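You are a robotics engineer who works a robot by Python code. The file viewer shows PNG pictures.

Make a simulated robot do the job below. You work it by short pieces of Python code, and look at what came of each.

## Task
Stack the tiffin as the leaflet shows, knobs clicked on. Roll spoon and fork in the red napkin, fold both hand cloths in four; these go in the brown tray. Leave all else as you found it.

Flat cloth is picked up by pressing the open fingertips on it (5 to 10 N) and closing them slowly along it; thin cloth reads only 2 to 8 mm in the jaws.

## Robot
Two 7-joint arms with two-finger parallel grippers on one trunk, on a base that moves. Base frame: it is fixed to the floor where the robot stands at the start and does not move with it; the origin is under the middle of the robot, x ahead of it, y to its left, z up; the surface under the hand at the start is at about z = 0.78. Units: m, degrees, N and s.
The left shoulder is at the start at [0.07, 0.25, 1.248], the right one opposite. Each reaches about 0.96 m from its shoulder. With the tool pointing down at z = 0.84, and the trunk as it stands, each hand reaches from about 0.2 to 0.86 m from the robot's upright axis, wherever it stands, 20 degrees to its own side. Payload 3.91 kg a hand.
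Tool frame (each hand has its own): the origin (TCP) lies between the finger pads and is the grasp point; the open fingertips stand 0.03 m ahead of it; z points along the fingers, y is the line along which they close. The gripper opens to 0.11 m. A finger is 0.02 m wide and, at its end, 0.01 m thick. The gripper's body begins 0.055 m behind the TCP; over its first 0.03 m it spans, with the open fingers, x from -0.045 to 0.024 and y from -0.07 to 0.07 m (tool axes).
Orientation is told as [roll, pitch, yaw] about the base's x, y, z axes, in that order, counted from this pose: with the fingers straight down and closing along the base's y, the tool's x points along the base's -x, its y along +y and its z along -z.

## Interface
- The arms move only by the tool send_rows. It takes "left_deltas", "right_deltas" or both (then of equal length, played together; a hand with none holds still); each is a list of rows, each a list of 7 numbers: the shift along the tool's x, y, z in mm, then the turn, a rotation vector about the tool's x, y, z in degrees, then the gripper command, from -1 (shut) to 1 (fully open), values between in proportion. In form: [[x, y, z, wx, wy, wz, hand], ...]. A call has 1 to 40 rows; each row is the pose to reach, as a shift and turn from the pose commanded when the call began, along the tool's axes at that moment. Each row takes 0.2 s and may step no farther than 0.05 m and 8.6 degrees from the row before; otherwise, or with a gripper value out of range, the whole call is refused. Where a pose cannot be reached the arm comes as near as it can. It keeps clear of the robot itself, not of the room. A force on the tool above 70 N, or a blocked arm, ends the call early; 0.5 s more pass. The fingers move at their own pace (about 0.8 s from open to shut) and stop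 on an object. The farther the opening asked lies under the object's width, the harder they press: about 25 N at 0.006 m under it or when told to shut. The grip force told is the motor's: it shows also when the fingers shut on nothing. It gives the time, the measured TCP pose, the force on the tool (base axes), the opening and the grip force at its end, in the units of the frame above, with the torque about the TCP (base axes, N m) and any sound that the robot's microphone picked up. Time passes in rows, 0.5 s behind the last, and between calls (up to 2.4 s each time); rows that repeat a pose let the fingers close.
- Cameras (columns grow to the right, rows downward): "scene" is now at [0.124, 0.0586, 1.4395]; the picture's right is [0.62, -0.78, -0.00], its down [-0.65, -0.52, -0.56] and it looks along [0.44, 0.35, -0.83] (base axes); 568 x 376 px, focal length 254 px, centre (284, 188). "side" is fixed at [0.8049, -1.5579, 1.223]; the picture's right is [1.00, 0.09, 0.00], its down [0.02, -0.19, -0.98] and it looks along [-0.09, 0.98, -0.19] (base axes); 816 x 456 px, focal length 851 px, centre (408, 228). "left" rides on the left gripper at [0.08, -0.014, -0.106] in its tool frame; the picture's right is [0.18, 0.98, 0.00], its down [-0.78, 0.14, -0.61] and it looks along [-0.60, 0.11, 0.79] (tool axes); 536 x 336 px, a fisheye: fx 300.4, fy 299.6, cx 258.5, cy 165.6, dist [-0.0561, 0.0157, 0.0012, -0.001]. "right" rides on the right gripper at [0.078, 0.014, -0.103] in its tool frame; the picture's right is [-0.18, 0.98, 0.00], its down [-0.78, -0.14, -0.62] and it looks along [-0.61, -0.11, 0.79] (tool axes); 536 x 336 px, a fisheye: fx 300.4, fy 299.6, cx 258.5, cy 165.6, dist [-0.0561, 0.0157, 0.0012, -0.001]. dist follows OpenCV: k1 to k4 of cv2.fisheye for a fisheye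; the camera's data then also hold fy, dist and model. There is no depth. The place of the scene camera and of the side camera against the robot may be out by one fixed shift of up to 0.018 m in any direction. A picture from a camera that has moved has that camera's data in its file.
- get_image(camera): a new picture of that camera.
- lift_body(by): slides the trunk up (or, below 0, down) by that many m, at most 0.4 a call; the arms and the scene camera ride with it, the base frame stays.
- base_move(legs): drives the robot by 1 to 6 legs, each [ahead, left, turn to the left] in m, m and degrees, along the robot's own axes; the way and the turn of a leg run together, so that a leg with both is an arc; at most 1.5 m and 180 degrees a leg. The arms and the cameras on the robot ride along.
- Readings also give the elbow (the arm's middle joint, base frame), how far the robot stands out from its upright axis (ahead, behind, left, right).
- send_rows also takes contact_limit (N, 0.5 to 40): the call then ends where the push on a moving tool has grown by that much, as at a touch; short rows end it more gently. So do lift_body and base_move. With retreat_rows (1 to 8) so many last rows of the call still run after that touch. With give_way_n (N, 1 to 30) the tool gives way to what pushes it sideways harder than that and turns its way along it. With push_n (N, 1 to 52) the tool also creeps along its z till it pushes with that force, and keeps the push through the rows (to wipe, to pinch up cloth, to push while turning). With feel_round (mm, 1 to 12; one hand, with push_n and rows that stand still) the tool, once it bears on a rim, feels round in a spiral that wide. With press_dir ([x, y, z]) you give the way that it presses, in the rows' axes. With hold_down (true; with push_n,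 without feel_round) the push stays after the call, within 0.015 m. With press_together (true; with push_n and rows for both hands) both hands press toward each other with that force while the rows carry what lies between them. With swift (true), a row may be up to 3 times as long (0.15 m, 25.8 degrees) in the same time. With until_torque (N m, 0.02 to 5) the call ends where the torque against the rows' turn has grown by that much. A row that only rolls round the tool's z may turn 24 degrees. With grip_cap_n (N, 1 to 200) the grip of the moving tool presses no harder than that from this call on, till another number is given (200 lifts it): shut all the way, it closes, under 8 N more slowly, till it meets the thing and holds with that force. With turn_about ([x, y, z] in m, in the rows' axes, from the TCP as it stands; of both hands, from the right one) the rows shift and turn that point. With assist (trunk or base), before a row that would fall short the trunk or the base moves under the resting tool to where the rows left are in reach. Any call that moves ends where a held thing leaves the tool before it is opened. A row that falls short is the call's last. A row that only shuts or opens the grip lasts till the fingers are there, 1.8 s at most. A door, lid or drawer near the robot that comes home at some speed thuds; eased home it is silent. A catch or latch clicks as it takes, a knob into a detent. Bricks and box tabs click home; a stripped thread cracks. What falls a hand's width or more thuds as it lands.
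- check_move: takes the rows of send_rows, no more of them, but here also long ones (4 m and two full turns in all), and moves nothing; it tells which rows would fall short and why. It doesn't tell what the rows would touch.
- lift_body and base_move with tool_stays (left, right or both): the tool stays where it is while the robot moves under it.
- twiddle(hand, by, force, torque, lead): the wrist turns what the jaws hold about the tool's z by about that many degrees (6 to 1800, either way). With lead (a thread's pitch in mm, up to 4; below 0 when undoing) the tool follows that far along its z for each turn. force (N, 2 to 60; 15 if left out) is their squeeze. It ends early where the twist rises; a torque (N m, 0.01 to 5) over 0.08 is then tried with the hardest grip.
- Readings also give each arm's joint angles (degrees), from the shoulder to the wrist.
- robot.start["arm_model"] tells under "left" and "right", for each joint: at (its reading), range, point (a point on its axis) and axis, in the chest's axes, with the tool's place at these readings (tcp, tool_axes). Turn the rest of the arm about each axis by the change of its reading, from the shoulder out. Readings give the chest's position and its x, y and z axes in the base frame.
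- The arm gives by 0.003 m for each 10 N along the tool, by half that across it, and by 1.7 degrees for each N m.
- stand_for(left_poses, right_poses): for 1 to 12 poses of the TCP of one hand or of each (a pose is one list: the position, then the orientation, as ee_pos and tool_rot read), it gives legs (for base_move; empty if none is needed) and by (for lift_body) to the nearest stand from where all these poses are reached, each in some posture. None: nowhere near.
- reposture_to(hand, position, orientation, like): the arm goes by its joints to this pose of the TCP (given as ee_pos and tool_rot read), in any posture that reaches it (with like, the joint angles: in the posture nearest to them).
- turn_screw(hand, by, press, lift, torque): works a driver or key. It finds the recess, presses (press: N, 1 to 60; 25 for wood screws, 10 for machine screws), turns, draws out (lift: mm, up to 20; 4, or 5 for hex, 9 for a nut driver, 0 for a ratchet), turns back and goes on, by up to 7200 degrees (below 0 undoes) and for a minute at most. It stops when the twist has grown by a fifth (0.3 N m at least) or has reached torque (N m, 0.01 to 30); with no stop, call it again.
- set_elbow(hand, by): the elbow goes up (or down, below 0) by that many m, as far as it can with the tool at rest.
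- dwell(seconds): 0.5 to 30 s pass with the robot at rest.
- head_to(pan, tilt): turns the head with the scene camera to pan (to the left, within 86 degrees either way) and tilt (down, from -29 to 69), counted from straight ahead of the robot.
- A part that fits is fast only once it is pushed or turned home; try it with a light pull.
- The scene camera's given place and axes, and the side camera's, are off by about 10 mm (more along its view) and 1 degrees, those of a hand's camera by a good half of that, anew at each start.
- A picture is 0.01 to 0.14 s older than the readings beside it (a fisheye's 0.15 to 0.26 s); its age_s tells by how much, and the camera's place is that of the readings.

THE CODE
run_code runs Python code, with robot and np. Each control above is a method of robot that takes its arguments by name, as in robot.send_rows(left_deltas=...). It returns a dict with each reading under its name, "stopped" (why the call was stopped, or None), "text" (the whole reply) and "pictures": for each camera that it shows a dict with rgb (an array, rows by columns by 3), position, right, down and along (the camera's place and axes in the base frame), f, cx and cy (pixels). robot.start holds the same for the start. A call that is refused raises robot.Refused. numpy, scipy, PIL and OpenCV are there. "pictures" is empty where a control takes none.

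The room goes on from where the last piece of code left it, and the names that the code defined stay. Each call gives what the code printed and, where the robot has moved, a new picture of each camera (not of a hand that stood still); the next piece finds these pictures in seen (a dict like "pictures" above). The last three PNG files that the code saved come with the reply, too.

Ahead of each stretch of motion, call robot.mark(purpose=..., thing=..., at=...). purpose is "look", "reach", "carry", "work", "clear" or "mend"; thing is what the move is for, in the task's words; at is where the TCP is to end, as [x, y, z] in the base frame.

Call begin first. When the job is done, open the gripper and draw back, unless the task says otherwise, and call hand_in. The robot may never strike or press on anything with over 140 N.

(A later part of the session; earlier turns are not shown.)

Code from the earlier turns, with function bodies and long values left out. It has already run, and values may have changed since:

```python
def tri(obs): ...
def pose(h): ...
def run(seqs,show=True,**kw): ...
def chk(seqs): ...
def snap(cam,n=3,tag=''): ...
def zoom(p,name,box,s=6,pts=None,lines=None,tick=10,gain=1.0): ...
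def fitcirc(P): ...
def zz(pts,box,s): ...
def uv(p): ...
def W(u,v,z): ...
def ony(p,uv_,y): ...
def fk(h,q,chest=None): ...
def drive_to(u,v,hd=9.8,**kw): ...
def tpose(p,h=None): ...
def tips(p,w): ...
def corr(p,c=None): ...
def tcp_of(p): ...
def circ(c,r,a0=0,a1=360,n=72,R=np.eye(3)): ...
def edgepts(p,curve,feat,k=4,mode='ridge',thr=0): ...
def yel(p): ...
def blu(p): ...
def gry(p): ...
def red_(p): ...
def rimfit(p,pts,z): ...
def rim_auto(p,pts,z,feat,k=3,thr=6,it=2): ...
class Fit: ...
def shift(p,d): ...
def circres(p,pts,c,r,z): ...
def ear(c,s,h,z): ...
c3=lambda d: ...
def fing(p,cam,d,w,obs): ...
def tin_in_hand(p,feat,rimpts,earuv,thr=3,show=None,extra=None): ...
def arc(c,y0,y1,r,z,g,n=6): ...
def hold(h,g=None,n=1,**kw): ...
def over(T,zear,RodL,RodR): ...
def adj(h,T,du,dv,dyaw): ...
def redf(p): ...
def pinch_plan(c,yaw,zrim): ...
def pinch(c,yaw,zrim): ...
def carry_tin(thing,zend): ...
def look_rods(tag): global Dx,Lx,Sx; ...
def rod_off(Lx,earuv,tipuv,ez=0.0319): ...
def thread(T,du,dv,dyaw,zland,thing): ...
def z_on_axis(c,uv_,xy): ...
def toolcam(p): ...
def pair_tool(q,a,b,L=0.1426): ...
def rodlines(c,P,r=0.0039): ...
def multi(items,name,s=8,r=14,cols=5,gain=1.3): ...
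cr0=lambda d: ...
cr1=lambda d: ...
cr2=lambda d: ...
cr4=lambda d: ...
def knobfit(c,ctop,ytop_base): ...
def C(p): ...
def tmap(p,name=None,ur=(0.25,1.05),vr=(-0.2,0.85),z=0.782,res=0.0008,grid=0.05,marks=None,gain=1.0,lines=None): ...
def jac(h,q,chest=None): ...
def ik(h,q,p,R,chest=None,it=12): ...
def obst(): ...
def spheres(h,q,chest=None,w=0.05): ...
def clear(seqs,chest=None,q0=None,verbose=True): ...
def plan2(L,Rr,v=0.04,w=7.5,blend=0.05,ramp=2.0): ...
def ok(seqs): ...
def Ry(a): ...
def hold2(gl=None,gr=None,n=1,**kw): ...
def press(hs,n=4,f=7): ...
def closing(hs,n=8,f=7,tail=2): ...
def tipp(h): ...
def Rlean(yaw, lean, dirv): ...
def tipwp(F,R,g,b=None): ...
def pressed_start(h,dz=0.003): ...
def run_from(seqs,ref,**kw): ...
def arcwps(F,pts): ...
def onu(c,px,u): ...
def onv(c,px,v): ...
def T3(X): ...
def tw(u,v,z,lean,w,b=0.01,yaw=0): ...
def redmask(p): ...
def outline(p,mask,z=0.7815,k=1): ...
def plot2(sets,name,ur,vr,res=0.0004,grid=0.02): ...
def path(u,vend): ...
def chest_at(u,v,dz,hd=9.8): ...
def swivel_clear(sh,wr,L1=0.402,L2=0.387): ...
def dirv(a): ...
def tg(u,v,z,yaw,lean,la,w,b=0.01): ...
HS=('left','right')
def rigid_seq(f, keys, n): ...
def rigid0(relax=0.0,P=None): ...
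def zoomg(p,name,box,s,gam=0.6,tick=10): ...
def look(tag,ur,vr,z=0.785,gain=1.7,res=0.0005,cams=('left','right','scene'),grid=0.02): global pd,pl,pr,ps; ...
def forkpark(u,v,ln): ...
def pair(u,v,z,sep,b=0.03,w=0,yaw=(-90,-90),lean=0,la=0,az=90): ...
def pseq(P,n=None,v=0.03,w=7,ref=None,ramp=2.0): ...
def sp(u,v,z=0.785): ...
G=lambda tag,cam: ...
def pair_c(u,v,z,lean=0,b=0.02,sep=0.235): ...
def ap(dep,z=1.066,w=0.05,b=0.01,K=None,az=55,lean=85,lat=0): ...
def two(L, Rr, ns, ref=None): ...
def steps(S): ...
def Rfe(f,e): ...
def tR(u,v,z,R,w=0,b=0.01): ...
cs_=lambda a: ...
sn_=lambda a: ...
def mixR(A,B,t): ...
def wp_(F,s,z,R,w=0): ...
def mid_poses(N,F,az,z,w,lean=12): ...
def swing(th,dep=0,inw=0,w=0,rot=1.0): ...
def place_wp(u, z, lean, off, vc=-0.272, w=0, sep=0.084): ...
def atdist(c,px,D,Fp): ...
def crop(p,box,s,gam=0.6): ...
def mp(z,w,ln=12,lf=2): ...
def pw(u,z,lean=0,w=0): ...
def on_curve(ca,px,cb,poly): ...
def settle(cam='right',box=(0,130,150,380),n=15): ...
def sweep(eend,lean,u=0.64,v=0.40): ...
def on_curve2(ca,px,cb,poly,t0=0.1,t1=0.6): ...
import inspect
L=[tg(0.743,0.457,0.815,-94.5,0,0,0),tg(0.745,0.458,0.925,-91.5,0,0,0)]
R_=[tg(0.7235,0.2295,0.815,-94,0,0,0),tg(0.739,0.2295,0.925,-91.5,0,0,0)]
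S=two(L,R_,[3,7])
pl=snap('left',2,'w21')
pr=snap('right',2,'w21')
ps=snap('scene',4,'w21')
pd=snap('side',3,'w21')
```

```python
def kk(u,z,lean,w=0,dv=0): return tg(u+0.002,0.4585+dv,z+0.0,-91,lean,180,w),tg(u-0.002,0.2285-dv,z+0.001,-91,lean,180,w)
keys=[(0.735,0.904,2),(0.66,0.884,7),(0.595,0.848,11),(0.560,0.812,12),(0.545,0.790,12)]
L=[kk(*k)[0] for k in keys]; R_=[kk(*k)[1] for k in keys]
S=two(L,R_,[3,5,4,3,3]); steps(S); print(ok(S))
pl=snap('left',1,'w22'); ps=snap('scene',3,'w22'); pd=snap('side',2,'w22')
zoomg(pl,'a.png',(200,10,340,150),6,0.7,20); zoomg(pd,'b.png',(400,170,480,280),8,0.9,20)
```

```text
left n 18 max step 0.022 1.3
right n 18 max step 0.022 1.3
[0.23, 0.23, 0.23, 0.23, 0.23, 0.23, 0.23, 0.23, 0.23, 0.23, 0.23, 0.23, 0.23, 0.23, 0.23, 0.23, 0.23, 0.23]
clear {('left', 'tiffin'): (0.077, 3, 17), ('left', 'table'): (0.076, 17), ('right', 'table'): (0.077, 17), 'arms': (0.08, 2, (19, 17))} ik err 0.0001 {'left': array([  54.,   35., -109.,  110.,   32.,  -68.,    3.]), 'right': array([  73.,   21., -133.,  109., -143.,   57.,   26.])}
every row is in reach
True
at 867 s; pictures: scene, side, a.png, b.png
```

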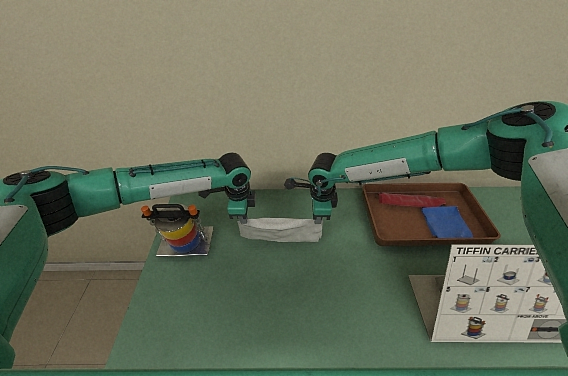

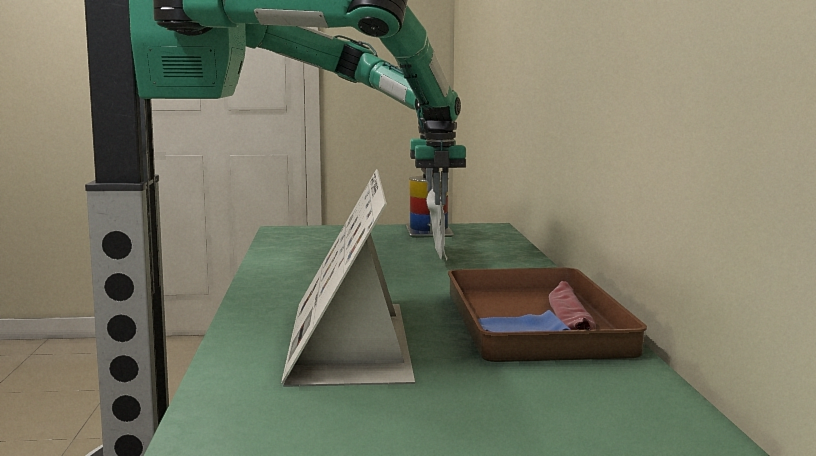

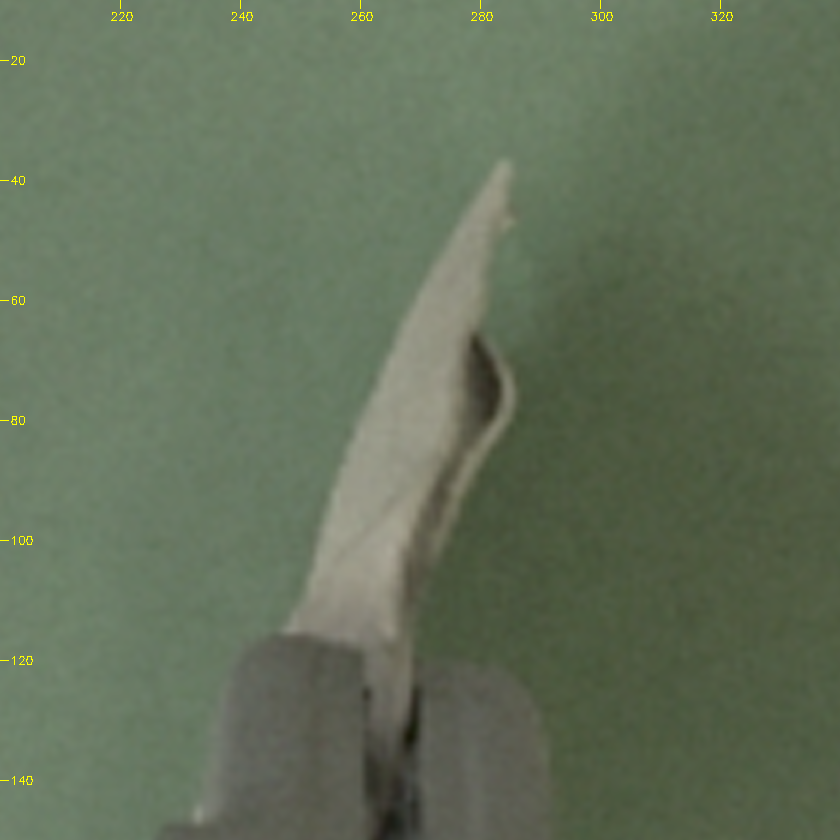

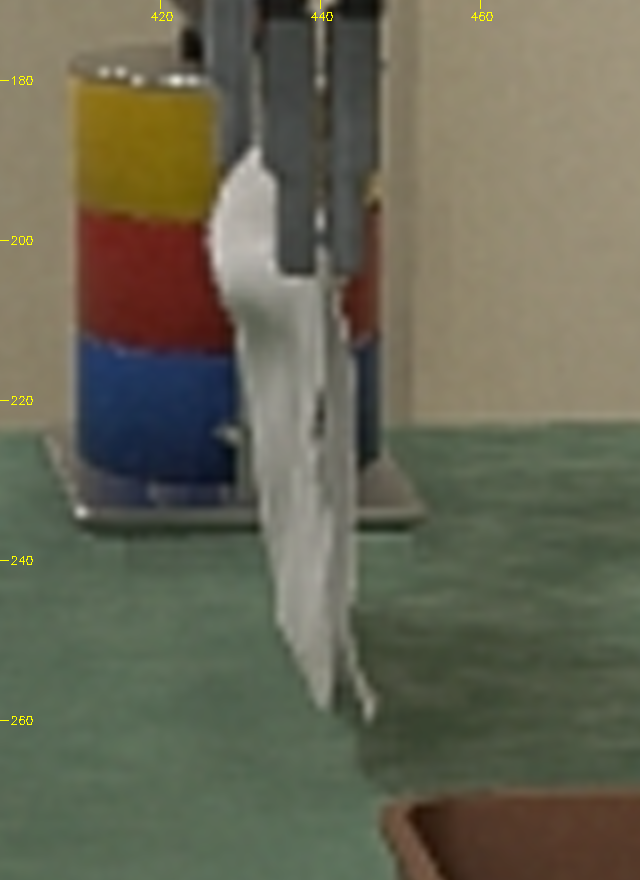

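```python
robot.mark(purpose='work',thing='white hand cloth',at=[float(x) for x in W(0.54,0.345,0.82)])
run(S)
look('w23',(0.48,0.76),(0.17,0.53),z=0.784,gain=1.0,res=0.0006)
zoomg(pd,'b.png',(330,200,450,290),8,0.9,20)
```

```text
t 871.0 stopped: None
   > left joints allow a turn about the tool's z of: [210.0, -250.0]
   > right joints allow a turn about the tool's z of: [200.0, -210.0]
left p [0.4542, 0.5432, 0.8183] rot [11.9, 0.2, -81.1] F [0.3, 0.2, 1.2] T [-0.04, 0.07, -0.01] w 0.0024 gf 25.1 
    q [53.7, 34.5, -109.0, 109.3, 32.0, -67.9, 3.9] elbow [0.34, 0.8639, 1.1611]
right p [0.4898, 0.3154, 0.8201] rot [12.2, 0.1, -80.9] F [0.6, -0.1, 0.2] T [0.07, 0.08, -0.02] w 0.0024 gf 25.3 
    q [67.6, 25.3, -126.8, 108.9, -144.2, 61.2, 20.5] elbow [0.5501, 0.02, 1.2158]
at 871 s; pictures: scene, right, left, side, c.png, b.png
```

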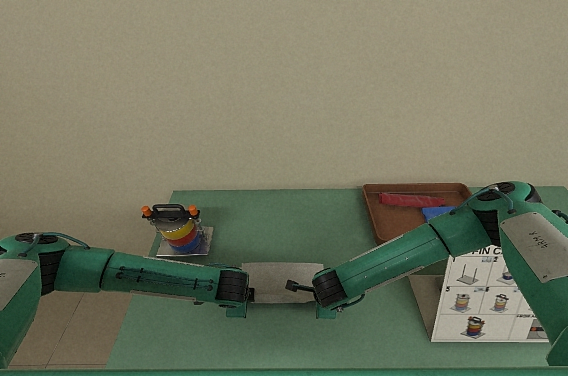

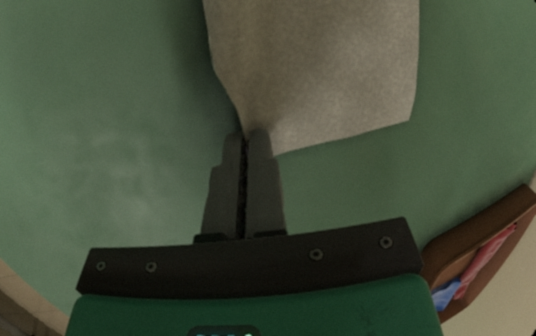

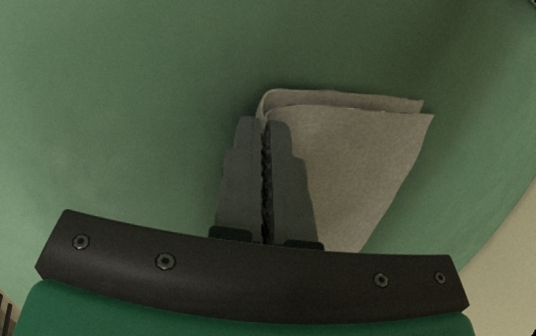

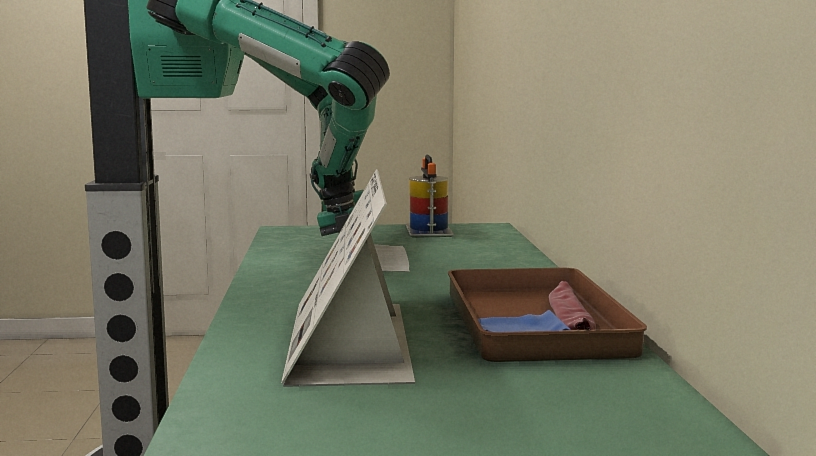

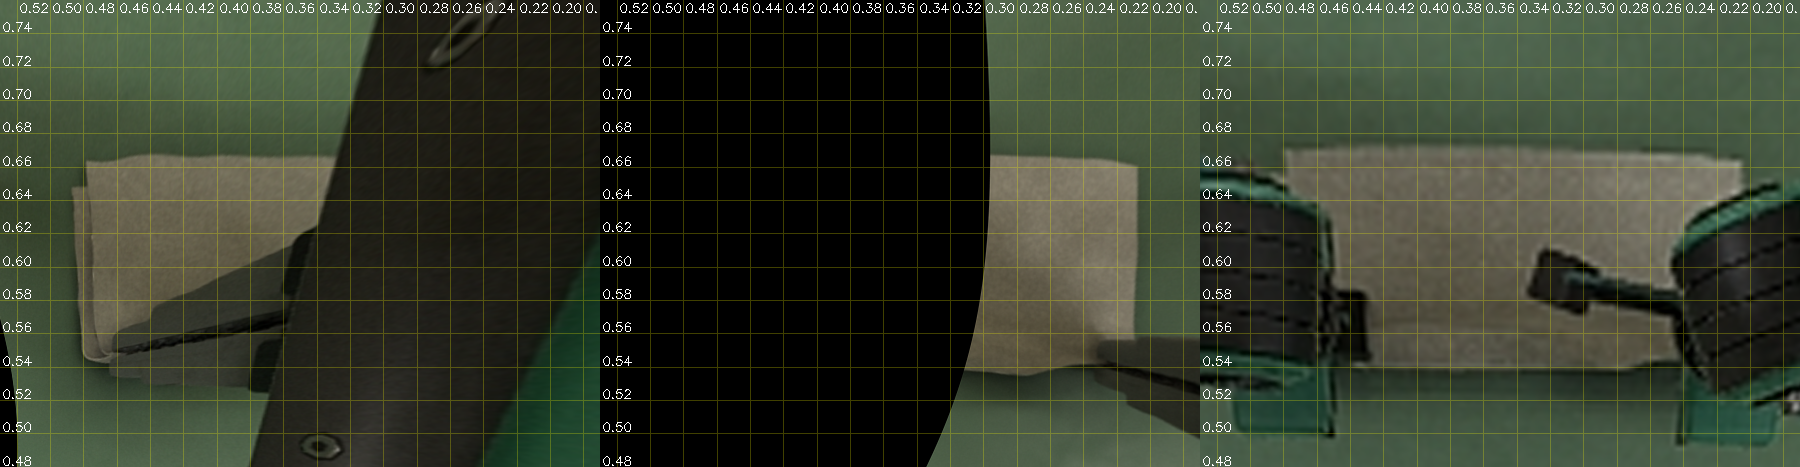

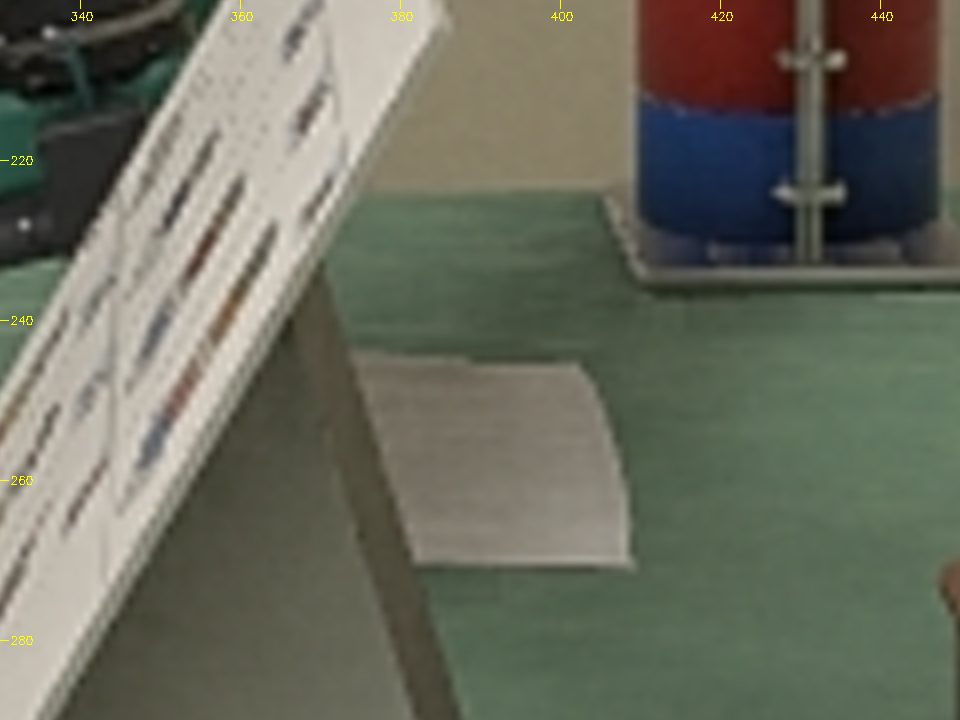

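```python
robot.mark(purpose='work',thing='white hand cloth',at=[float(x) for x in W(0.515,0.345,0.82)])
keys=[(0.522,0.7895,16)]
S=two([kk(*k)[0] for k in keys],[kk(*k)[1] for k in keys],[4]); steps(S); print(ok(S))
run(S)
look('w24',(0.48,0.76),(0.17,0.53),z=0.784,gain=1.0,res=0.0006)
zoomg(pl,'a.png',(220,60,460,220),4,0.7,20)
```

```text
left n 4 max step 0.009 1.5
right n 4 max step 0.009 1.4
[0.231, 0.23, 0.23, 0.23]
clear {('left', 'table'): (0.071, 3), ('right', 'table'): (0.072, 3), 'arms': (0.081, 3, (19, 17))} ik err 0.0001 {'left': array([  51.,   35., -110.,  113.,   24.,  -70.,    9.]), 'right': array([  65.,   25., -128.,  112., -152.,   66.,   26.])}
every row is in reach
True
t 872.1 stopped: None
   > left joints allow a turn about the tool's z of: [210.0, -250.0]
   > right joints allow a turn about the tool's z of: [180.0, -220.0]
left p [0.4305, 0.5394, 0.8183] rot [16.3, 0.1, -81.0] F [0.6, 0.4, 1.0] T [-0.06, 0.12, -0.02] w 0.0024 gf 25.4 
    q [50.9, 35.3, -110.1, 112.9, 22.8, -70.7, 9.0] elbow [0.326, 0.8669, 1.15]
right p [0.4651, 0.3125, 0.8195] rot [16.2, 0.1, -81.0] F [0.5, 0.0, 0.3] T [0.04, 0.08, -0.02] w 0.0024 gf 25.2 
    q [64.7, 25.3, -127.4, 112.2, -152.6, 66.4, 26.1] elbow [0.542, 0.018, 1.1991]
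at 872 s; pictures: scene, right, left, side, c.png, a.png
```

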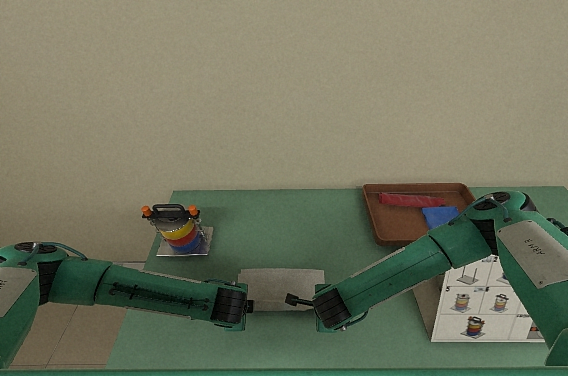

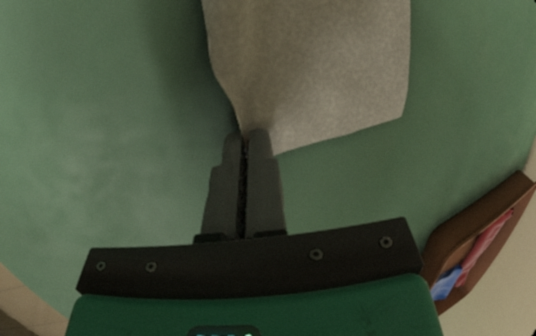

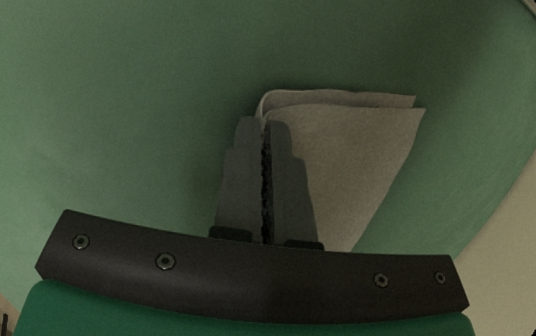

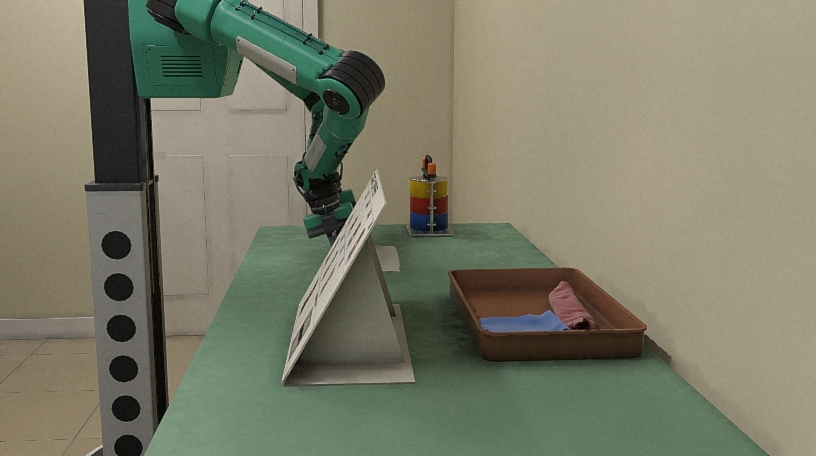

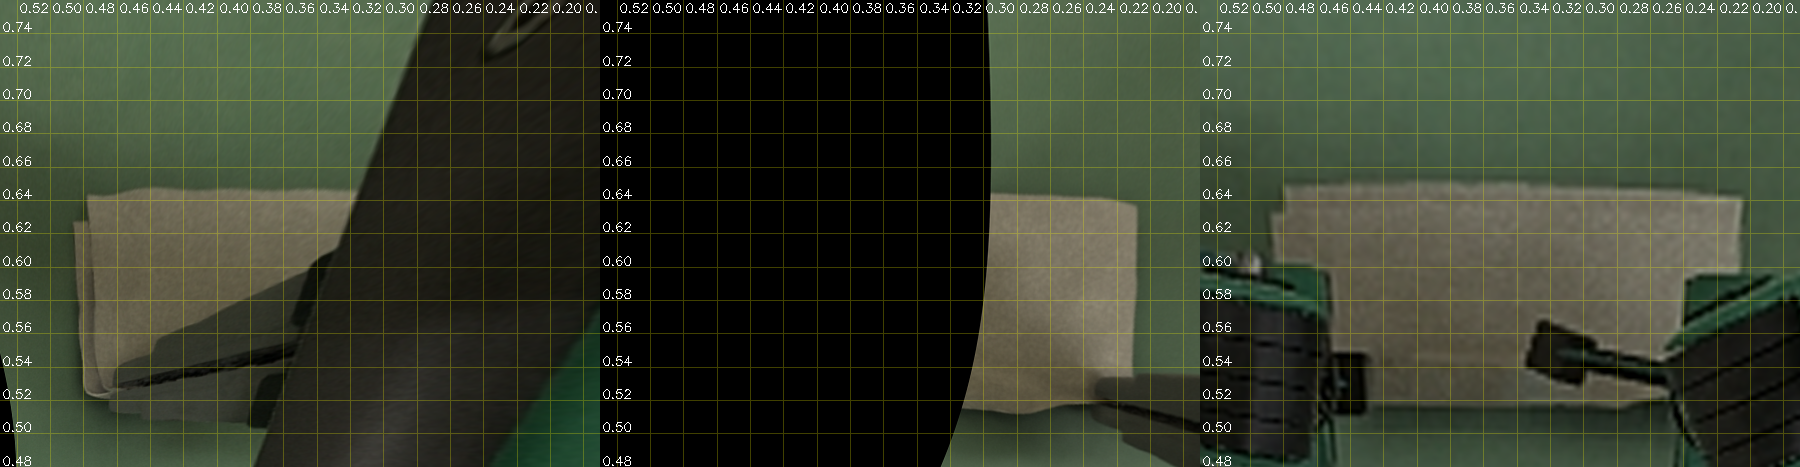

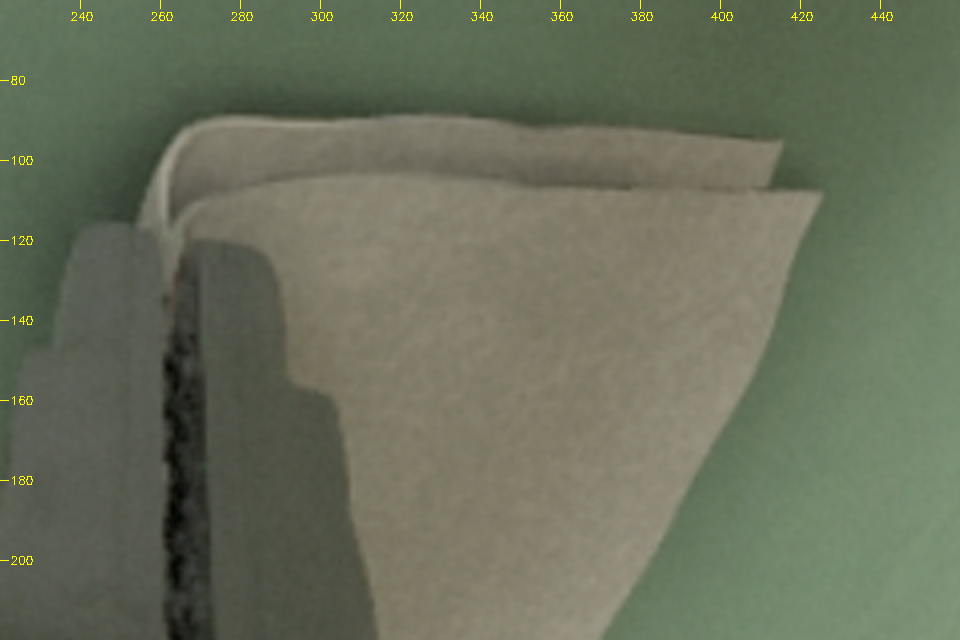

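```python
az=0.0; N=np.array([0.519,0.345]); Fq=np.array([0.612,0.345])
rel=[(0.515,0.793,16,0.016),(0.507,0.800,16,0.026),(0.497,0.84,14,0.035)]
L=[kk(*k)[0] for k in rel]; R_=[kk(*k)[1] for k in rel]
hl=tg(0.50,0.350,0.87,0,15,180,0.045); hr=tg(0.63,0.340,0.87,-180,2,0,0.045)
ml=tg(0.485,0.425,0.87,-45,14,180,0.045); mr=tg(0.585,0.255,0.87,-135,6,150,0.045)
S=two(L+[ml,hl],R_+[mr,hr],[3,2,3,7,8]); steps(S); print(ok(S))
a,b=mp(0.787,0.045,15,2)
S2=two([a],[b],[6],ref={h:S[h][-1] for h in HS})
print(ok({h:S[h]+S2[h] for h in HS}))
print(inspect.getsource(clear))
```

```text
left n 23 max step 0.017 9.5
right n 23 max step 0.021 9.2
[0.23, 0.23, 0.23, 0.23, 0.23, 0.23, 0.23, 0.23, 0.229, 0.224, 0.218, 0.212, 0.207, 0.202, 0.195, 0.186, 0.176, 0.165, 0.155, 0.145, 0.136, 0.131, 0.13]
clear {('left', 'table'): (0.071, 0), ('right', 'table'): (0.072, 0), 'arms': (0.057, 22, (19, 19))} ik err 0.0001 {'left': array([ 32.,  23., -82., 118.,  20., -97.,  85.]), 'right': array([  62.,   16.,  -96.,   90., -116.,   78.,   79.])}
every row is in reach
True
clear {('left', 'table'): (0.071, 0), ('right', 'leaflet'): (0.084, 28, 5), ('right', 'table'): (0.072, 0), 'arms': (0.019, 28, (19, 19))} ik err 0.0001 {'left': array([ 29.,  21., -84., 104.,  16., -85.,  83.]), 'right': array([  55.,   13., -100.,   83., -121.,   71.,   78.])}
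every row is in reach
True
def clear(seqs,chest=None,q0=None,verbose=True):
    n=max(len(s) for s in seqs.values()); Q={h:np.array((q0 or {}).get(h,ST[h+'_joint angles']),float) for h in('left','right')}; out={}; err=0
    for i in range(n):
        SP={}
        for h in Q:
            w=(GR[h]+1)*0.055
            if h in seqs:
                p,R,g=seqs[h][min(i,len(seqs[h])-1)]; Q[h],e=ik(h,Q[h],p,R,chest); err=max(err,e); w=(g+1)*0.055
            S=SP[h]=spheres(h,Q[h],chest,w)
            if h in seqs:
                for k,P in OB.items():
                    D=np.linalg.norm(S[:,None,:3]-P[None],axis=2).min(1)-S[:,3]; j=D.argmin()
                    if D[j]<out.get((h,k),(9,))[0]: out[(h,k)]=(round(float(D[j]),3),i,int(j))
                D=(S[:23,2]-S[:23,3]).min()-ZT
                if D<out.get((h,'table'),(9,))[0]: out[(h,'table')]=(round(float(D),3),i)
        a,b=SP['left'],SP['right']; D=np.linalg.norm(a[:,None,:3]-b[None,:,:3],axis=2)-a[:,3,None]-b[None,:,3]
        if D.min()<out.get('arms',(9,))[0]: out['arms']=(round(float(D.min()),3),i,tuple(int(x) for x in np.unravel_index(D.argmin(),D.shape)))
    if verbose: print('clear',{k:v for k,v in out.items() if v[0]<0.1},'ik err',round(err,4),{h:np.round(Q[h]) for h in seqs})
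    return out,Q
at 872 s; pictures: scene, side
```

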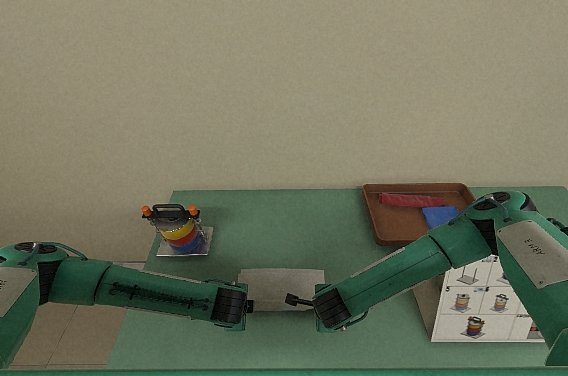

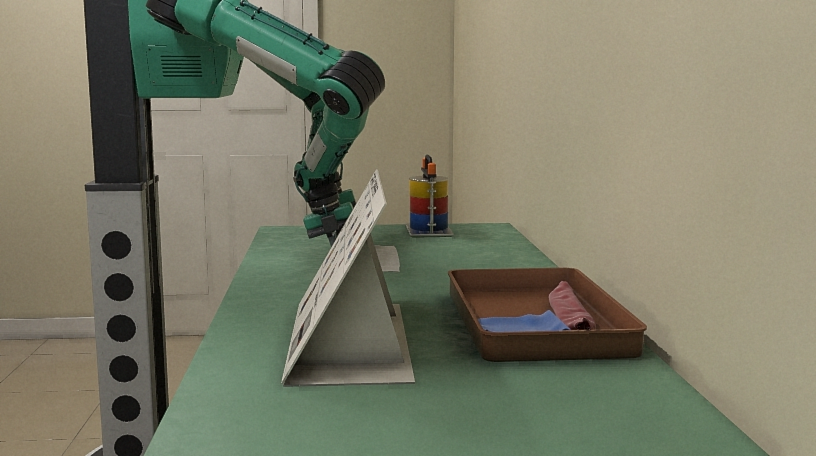

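```python
robot.mark(purpose='clear',thing='white hand cloth',at=[float(x) for x in W(0.49,0.345,0.87)])
S=two(L,R_,[3,2,3]); steps(S)
run(S)
look('w25',(0.46,0.72),(0.17,0.53),z=0.784,gain=1.0,res=0.0006)
```

```text
left n 8 max step 0.017 0.9
right n 8 max step 0.017 0.9
[0.23, 0.23, 0.23, 0.23, 0.23, 0.23, 0.23, 0.23]
t 874.3 stopped: None
   > left joints allow a turn about the tool's z of: [210.0, -250.0]
   > right joints allow a turn about the tool's z of: [180.0, -220.0]
left p [0.4066, 0.5353, 0.8698] rot [13.9, 0.4, -81.1] F [0.3, 0.5, 1.0] T [-0.07, 0.06, -0.01] w 0.0348 gf 0.0 
    q [53.9, 37.2, -109.5, 122.2, 27.5, -77.2, 9.8] elbow [0.3301, 0.8778, 1.1669]
right p [0.442, 0.3084, 0.8698] rot [13.8, 0.2, -81.4] F [0.7, -0.2, 0.3] T [0.06, 0.09, -0.01] w 0.0352 gf 0.0 
    q [68.6, 27.0, -126.4, 121.3, -148.1, 71.0, 27.2] elbow [0.55, 0.0089, 1.223]
at 874 s; pictures: scene, right, left, side, c.png
```

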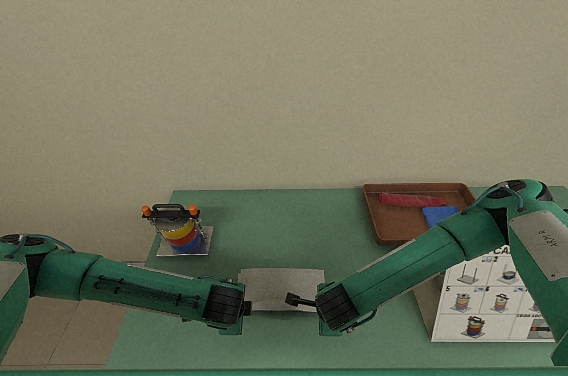

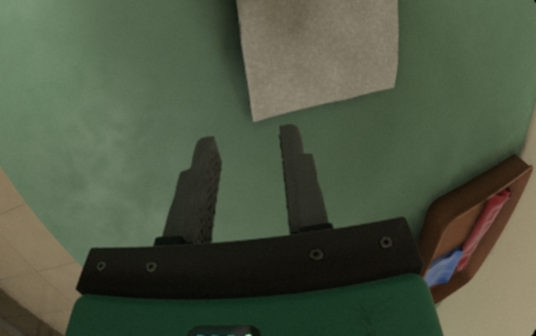

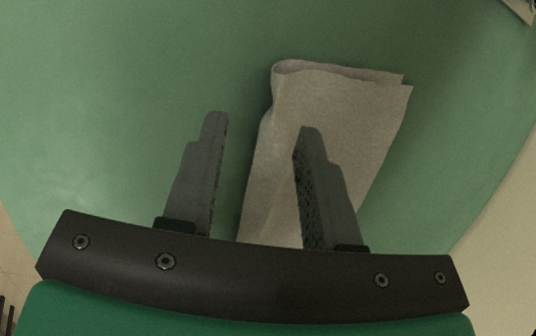

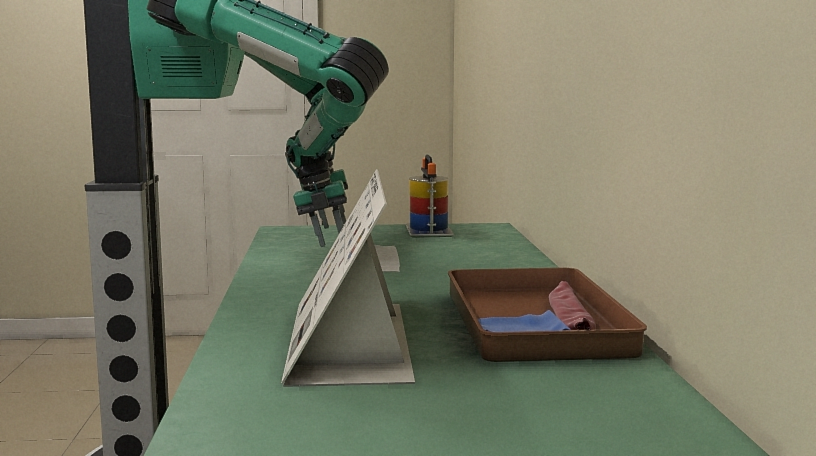

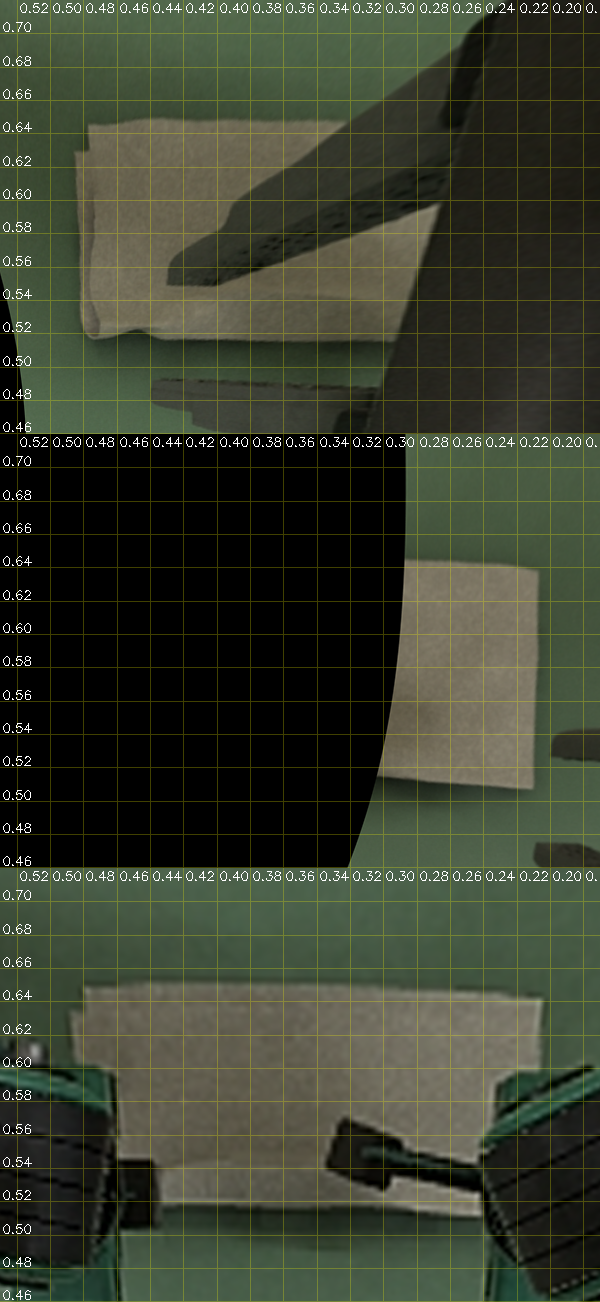

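```python
robot.mark(purpose='reach',thing='white hand cloth',at=[float(x) for x in W(0.57,0.345,0.87)])
hl=tg(0.513,0.346,0.835,0,15,180,0.045); hr=tg(0.628,0.344,0.835,-180,2,0,0.045)
ml=tg(0.485,0.415,0.855,-45,14,180,0.045); mr=tg(0.59,0.26,0.855,-135,6,150,0.045)
S=two([ml,hl],[mr,hr],[8,8]); steps(S); g=ok(S); print(g)
if g:
    run(S)
    look('w26',(0.46,0.72),(0.17,0.53),z=0.784,gain=1.0,res=0.0006)
    zoomg(pl,'a.png',(0,0,536,260),2,0.8,50); zoomg(pr,'b.png',(0,0,536,260),2,0.8,50)
```

```text
left n 16 max step 0.013 6.9
right n 16 max step 0.018 6.8
[0.228, 0.224, 0.219, 0.213, 0.208, 0.201, 0.195, 0.187, 0.178, 0.168, 0.156, 0.144, 0.132, 0.122, 0.116, 0.115]
clear {('right', 'leaflet'): (0.093, 14, 5), 'arms': (0.041, 15, (19, 19))} ik err 0.0002 {'left': array([ 31.,  22., -83., 112.,  18., -92.,  84.]), 'right': array([  59.,   14.,  -98.,   87., -118.,   75.,   78.])}
every row is in reach
True
t 877.9 stopped: None
   > left joints allow a turn about the tool's z of: [310.0, -140.0]
   > right joints allow a turn about the tool's z of: [120.0, -250.0]
left p [0.4388, 0.4265, 0.8633] rot [-0.1, -15.0, 9.9] F [0.0, 0.5, 1.1] T [-0.07, 0.03, -0.02] w 0.0436 gf 0.1 
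    q [30.5, 21.9, -82.8, 111.8, 18.0, -91.8, 83.8] elbow [0.2791, 0.7721, 1.0428]
right p [0.5608, 0.446, 0.8653] rot [-0.2, -1.9, -170.0] F [0.4, -0.5, 0.1] T [0.1, 0.04, -0.01] w 0.0442 gf 0.1 
    q [58.8, 14.8, -97.1, 87.4, -118.6, 75.1, 77.8] elbow [0.536, 0.092, 1.1632]
at 878 s; pictures: scene, right, left, side, c.png, a.png, b.png
```

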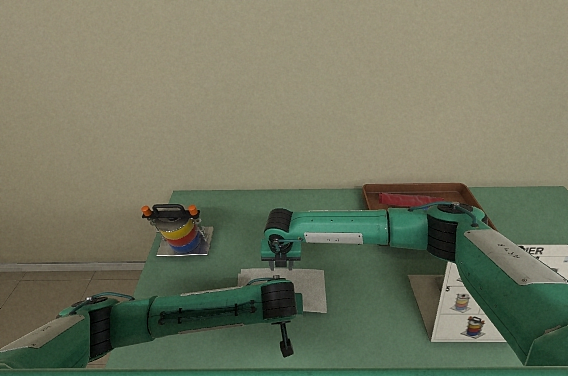

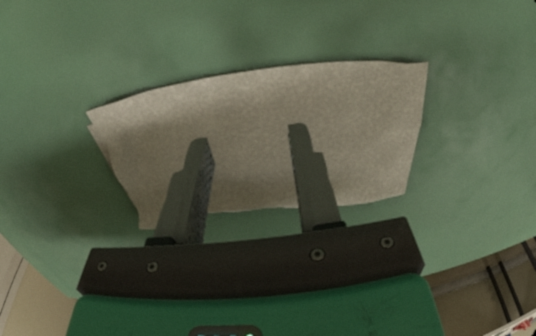

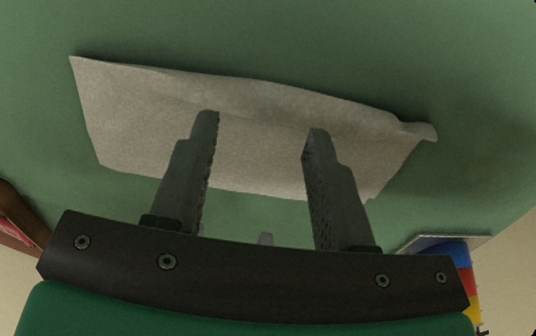

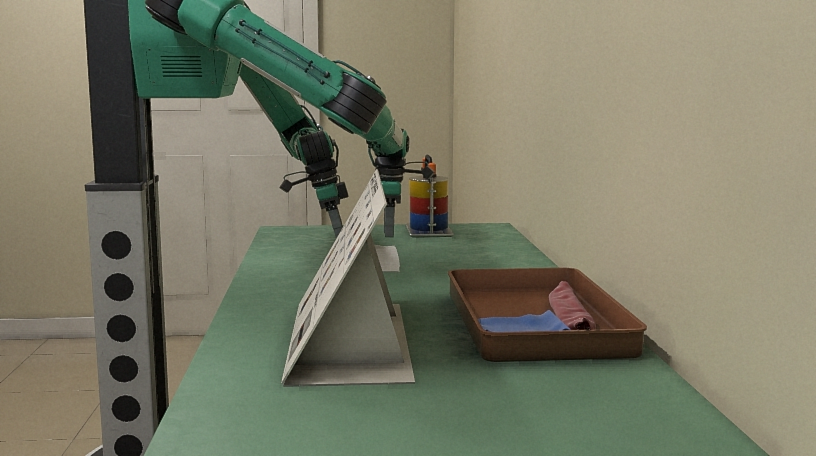

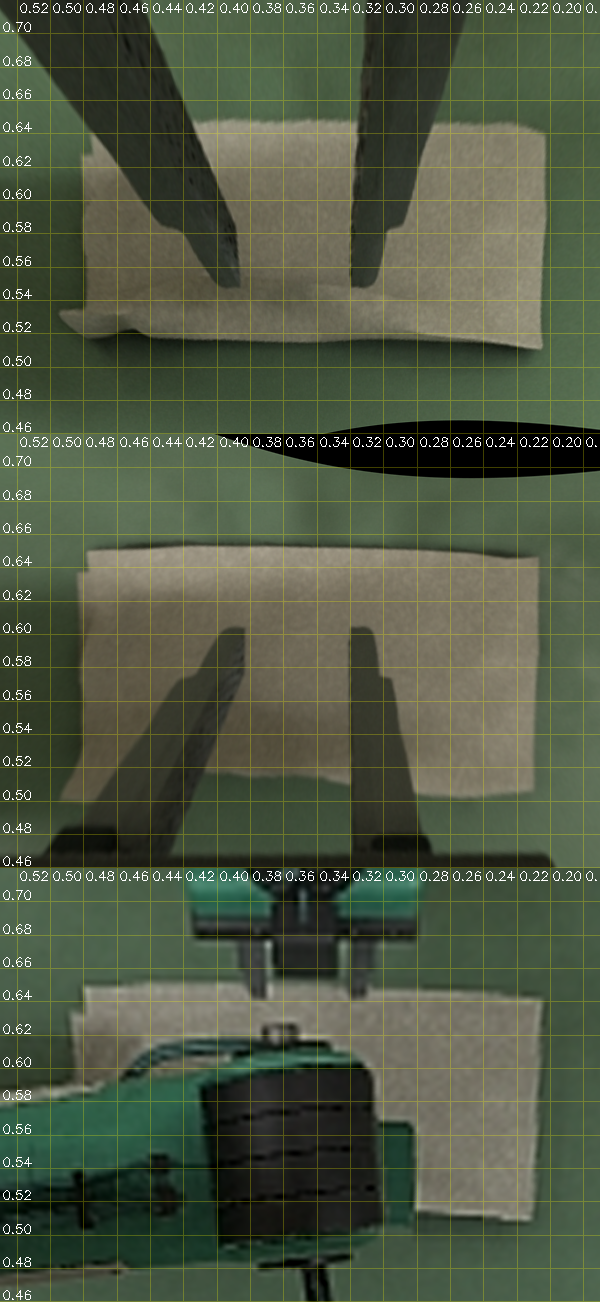

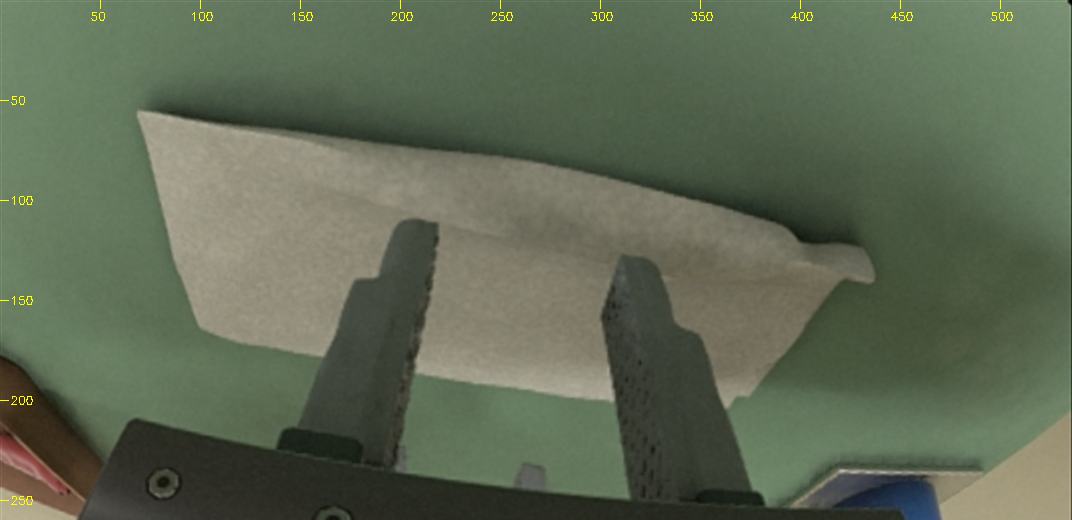

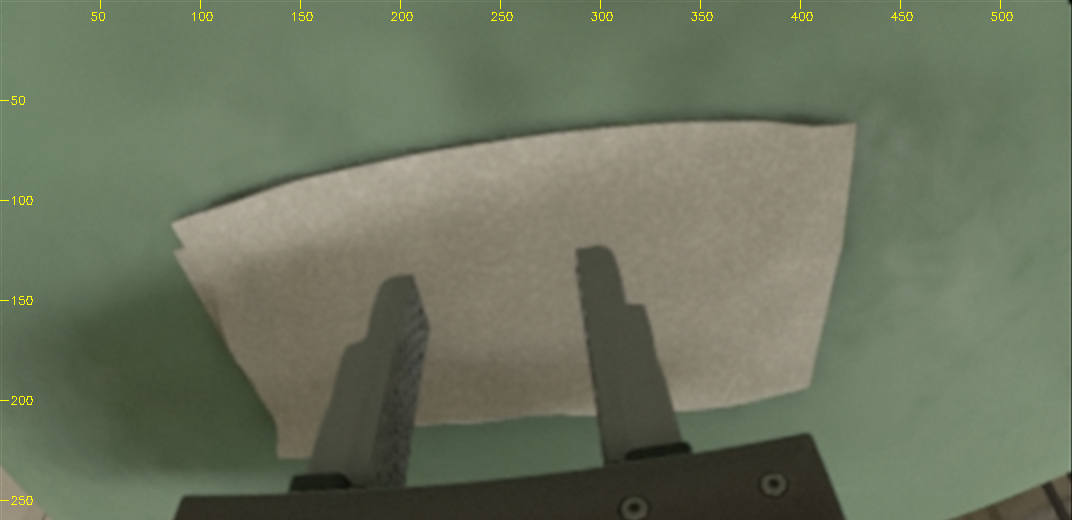

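```python
pl=snap('left',4,'w27'); pr=snap('right',4,'w27')
def enh(p,name,box,s,lo=60,hi=170):
    q=dict(p); q['rgb']=np.clip((p['rgb'].astype(float)-lo)/(hi-lo)*255,0,255).astype(np.uint8); zoom(q,name,box,s,tick=20)
enh(pl,'a.png',(50,40,460,220),4); enh(pr,'b.png',(70,40,440,240),4)
for a,b in [((437,139),(138,229)),((69,55),(405,193)),((99,163),(428,61.5))]:
    r=tri([C(pl),C(pr)],[np.array(a,float),np.array(b,float)]) if len(inspect.signature(tri).parameters)==2 else None
    print(r)
```

```text
None
None
None
at 878 s; pictures: a.png, b.png
```

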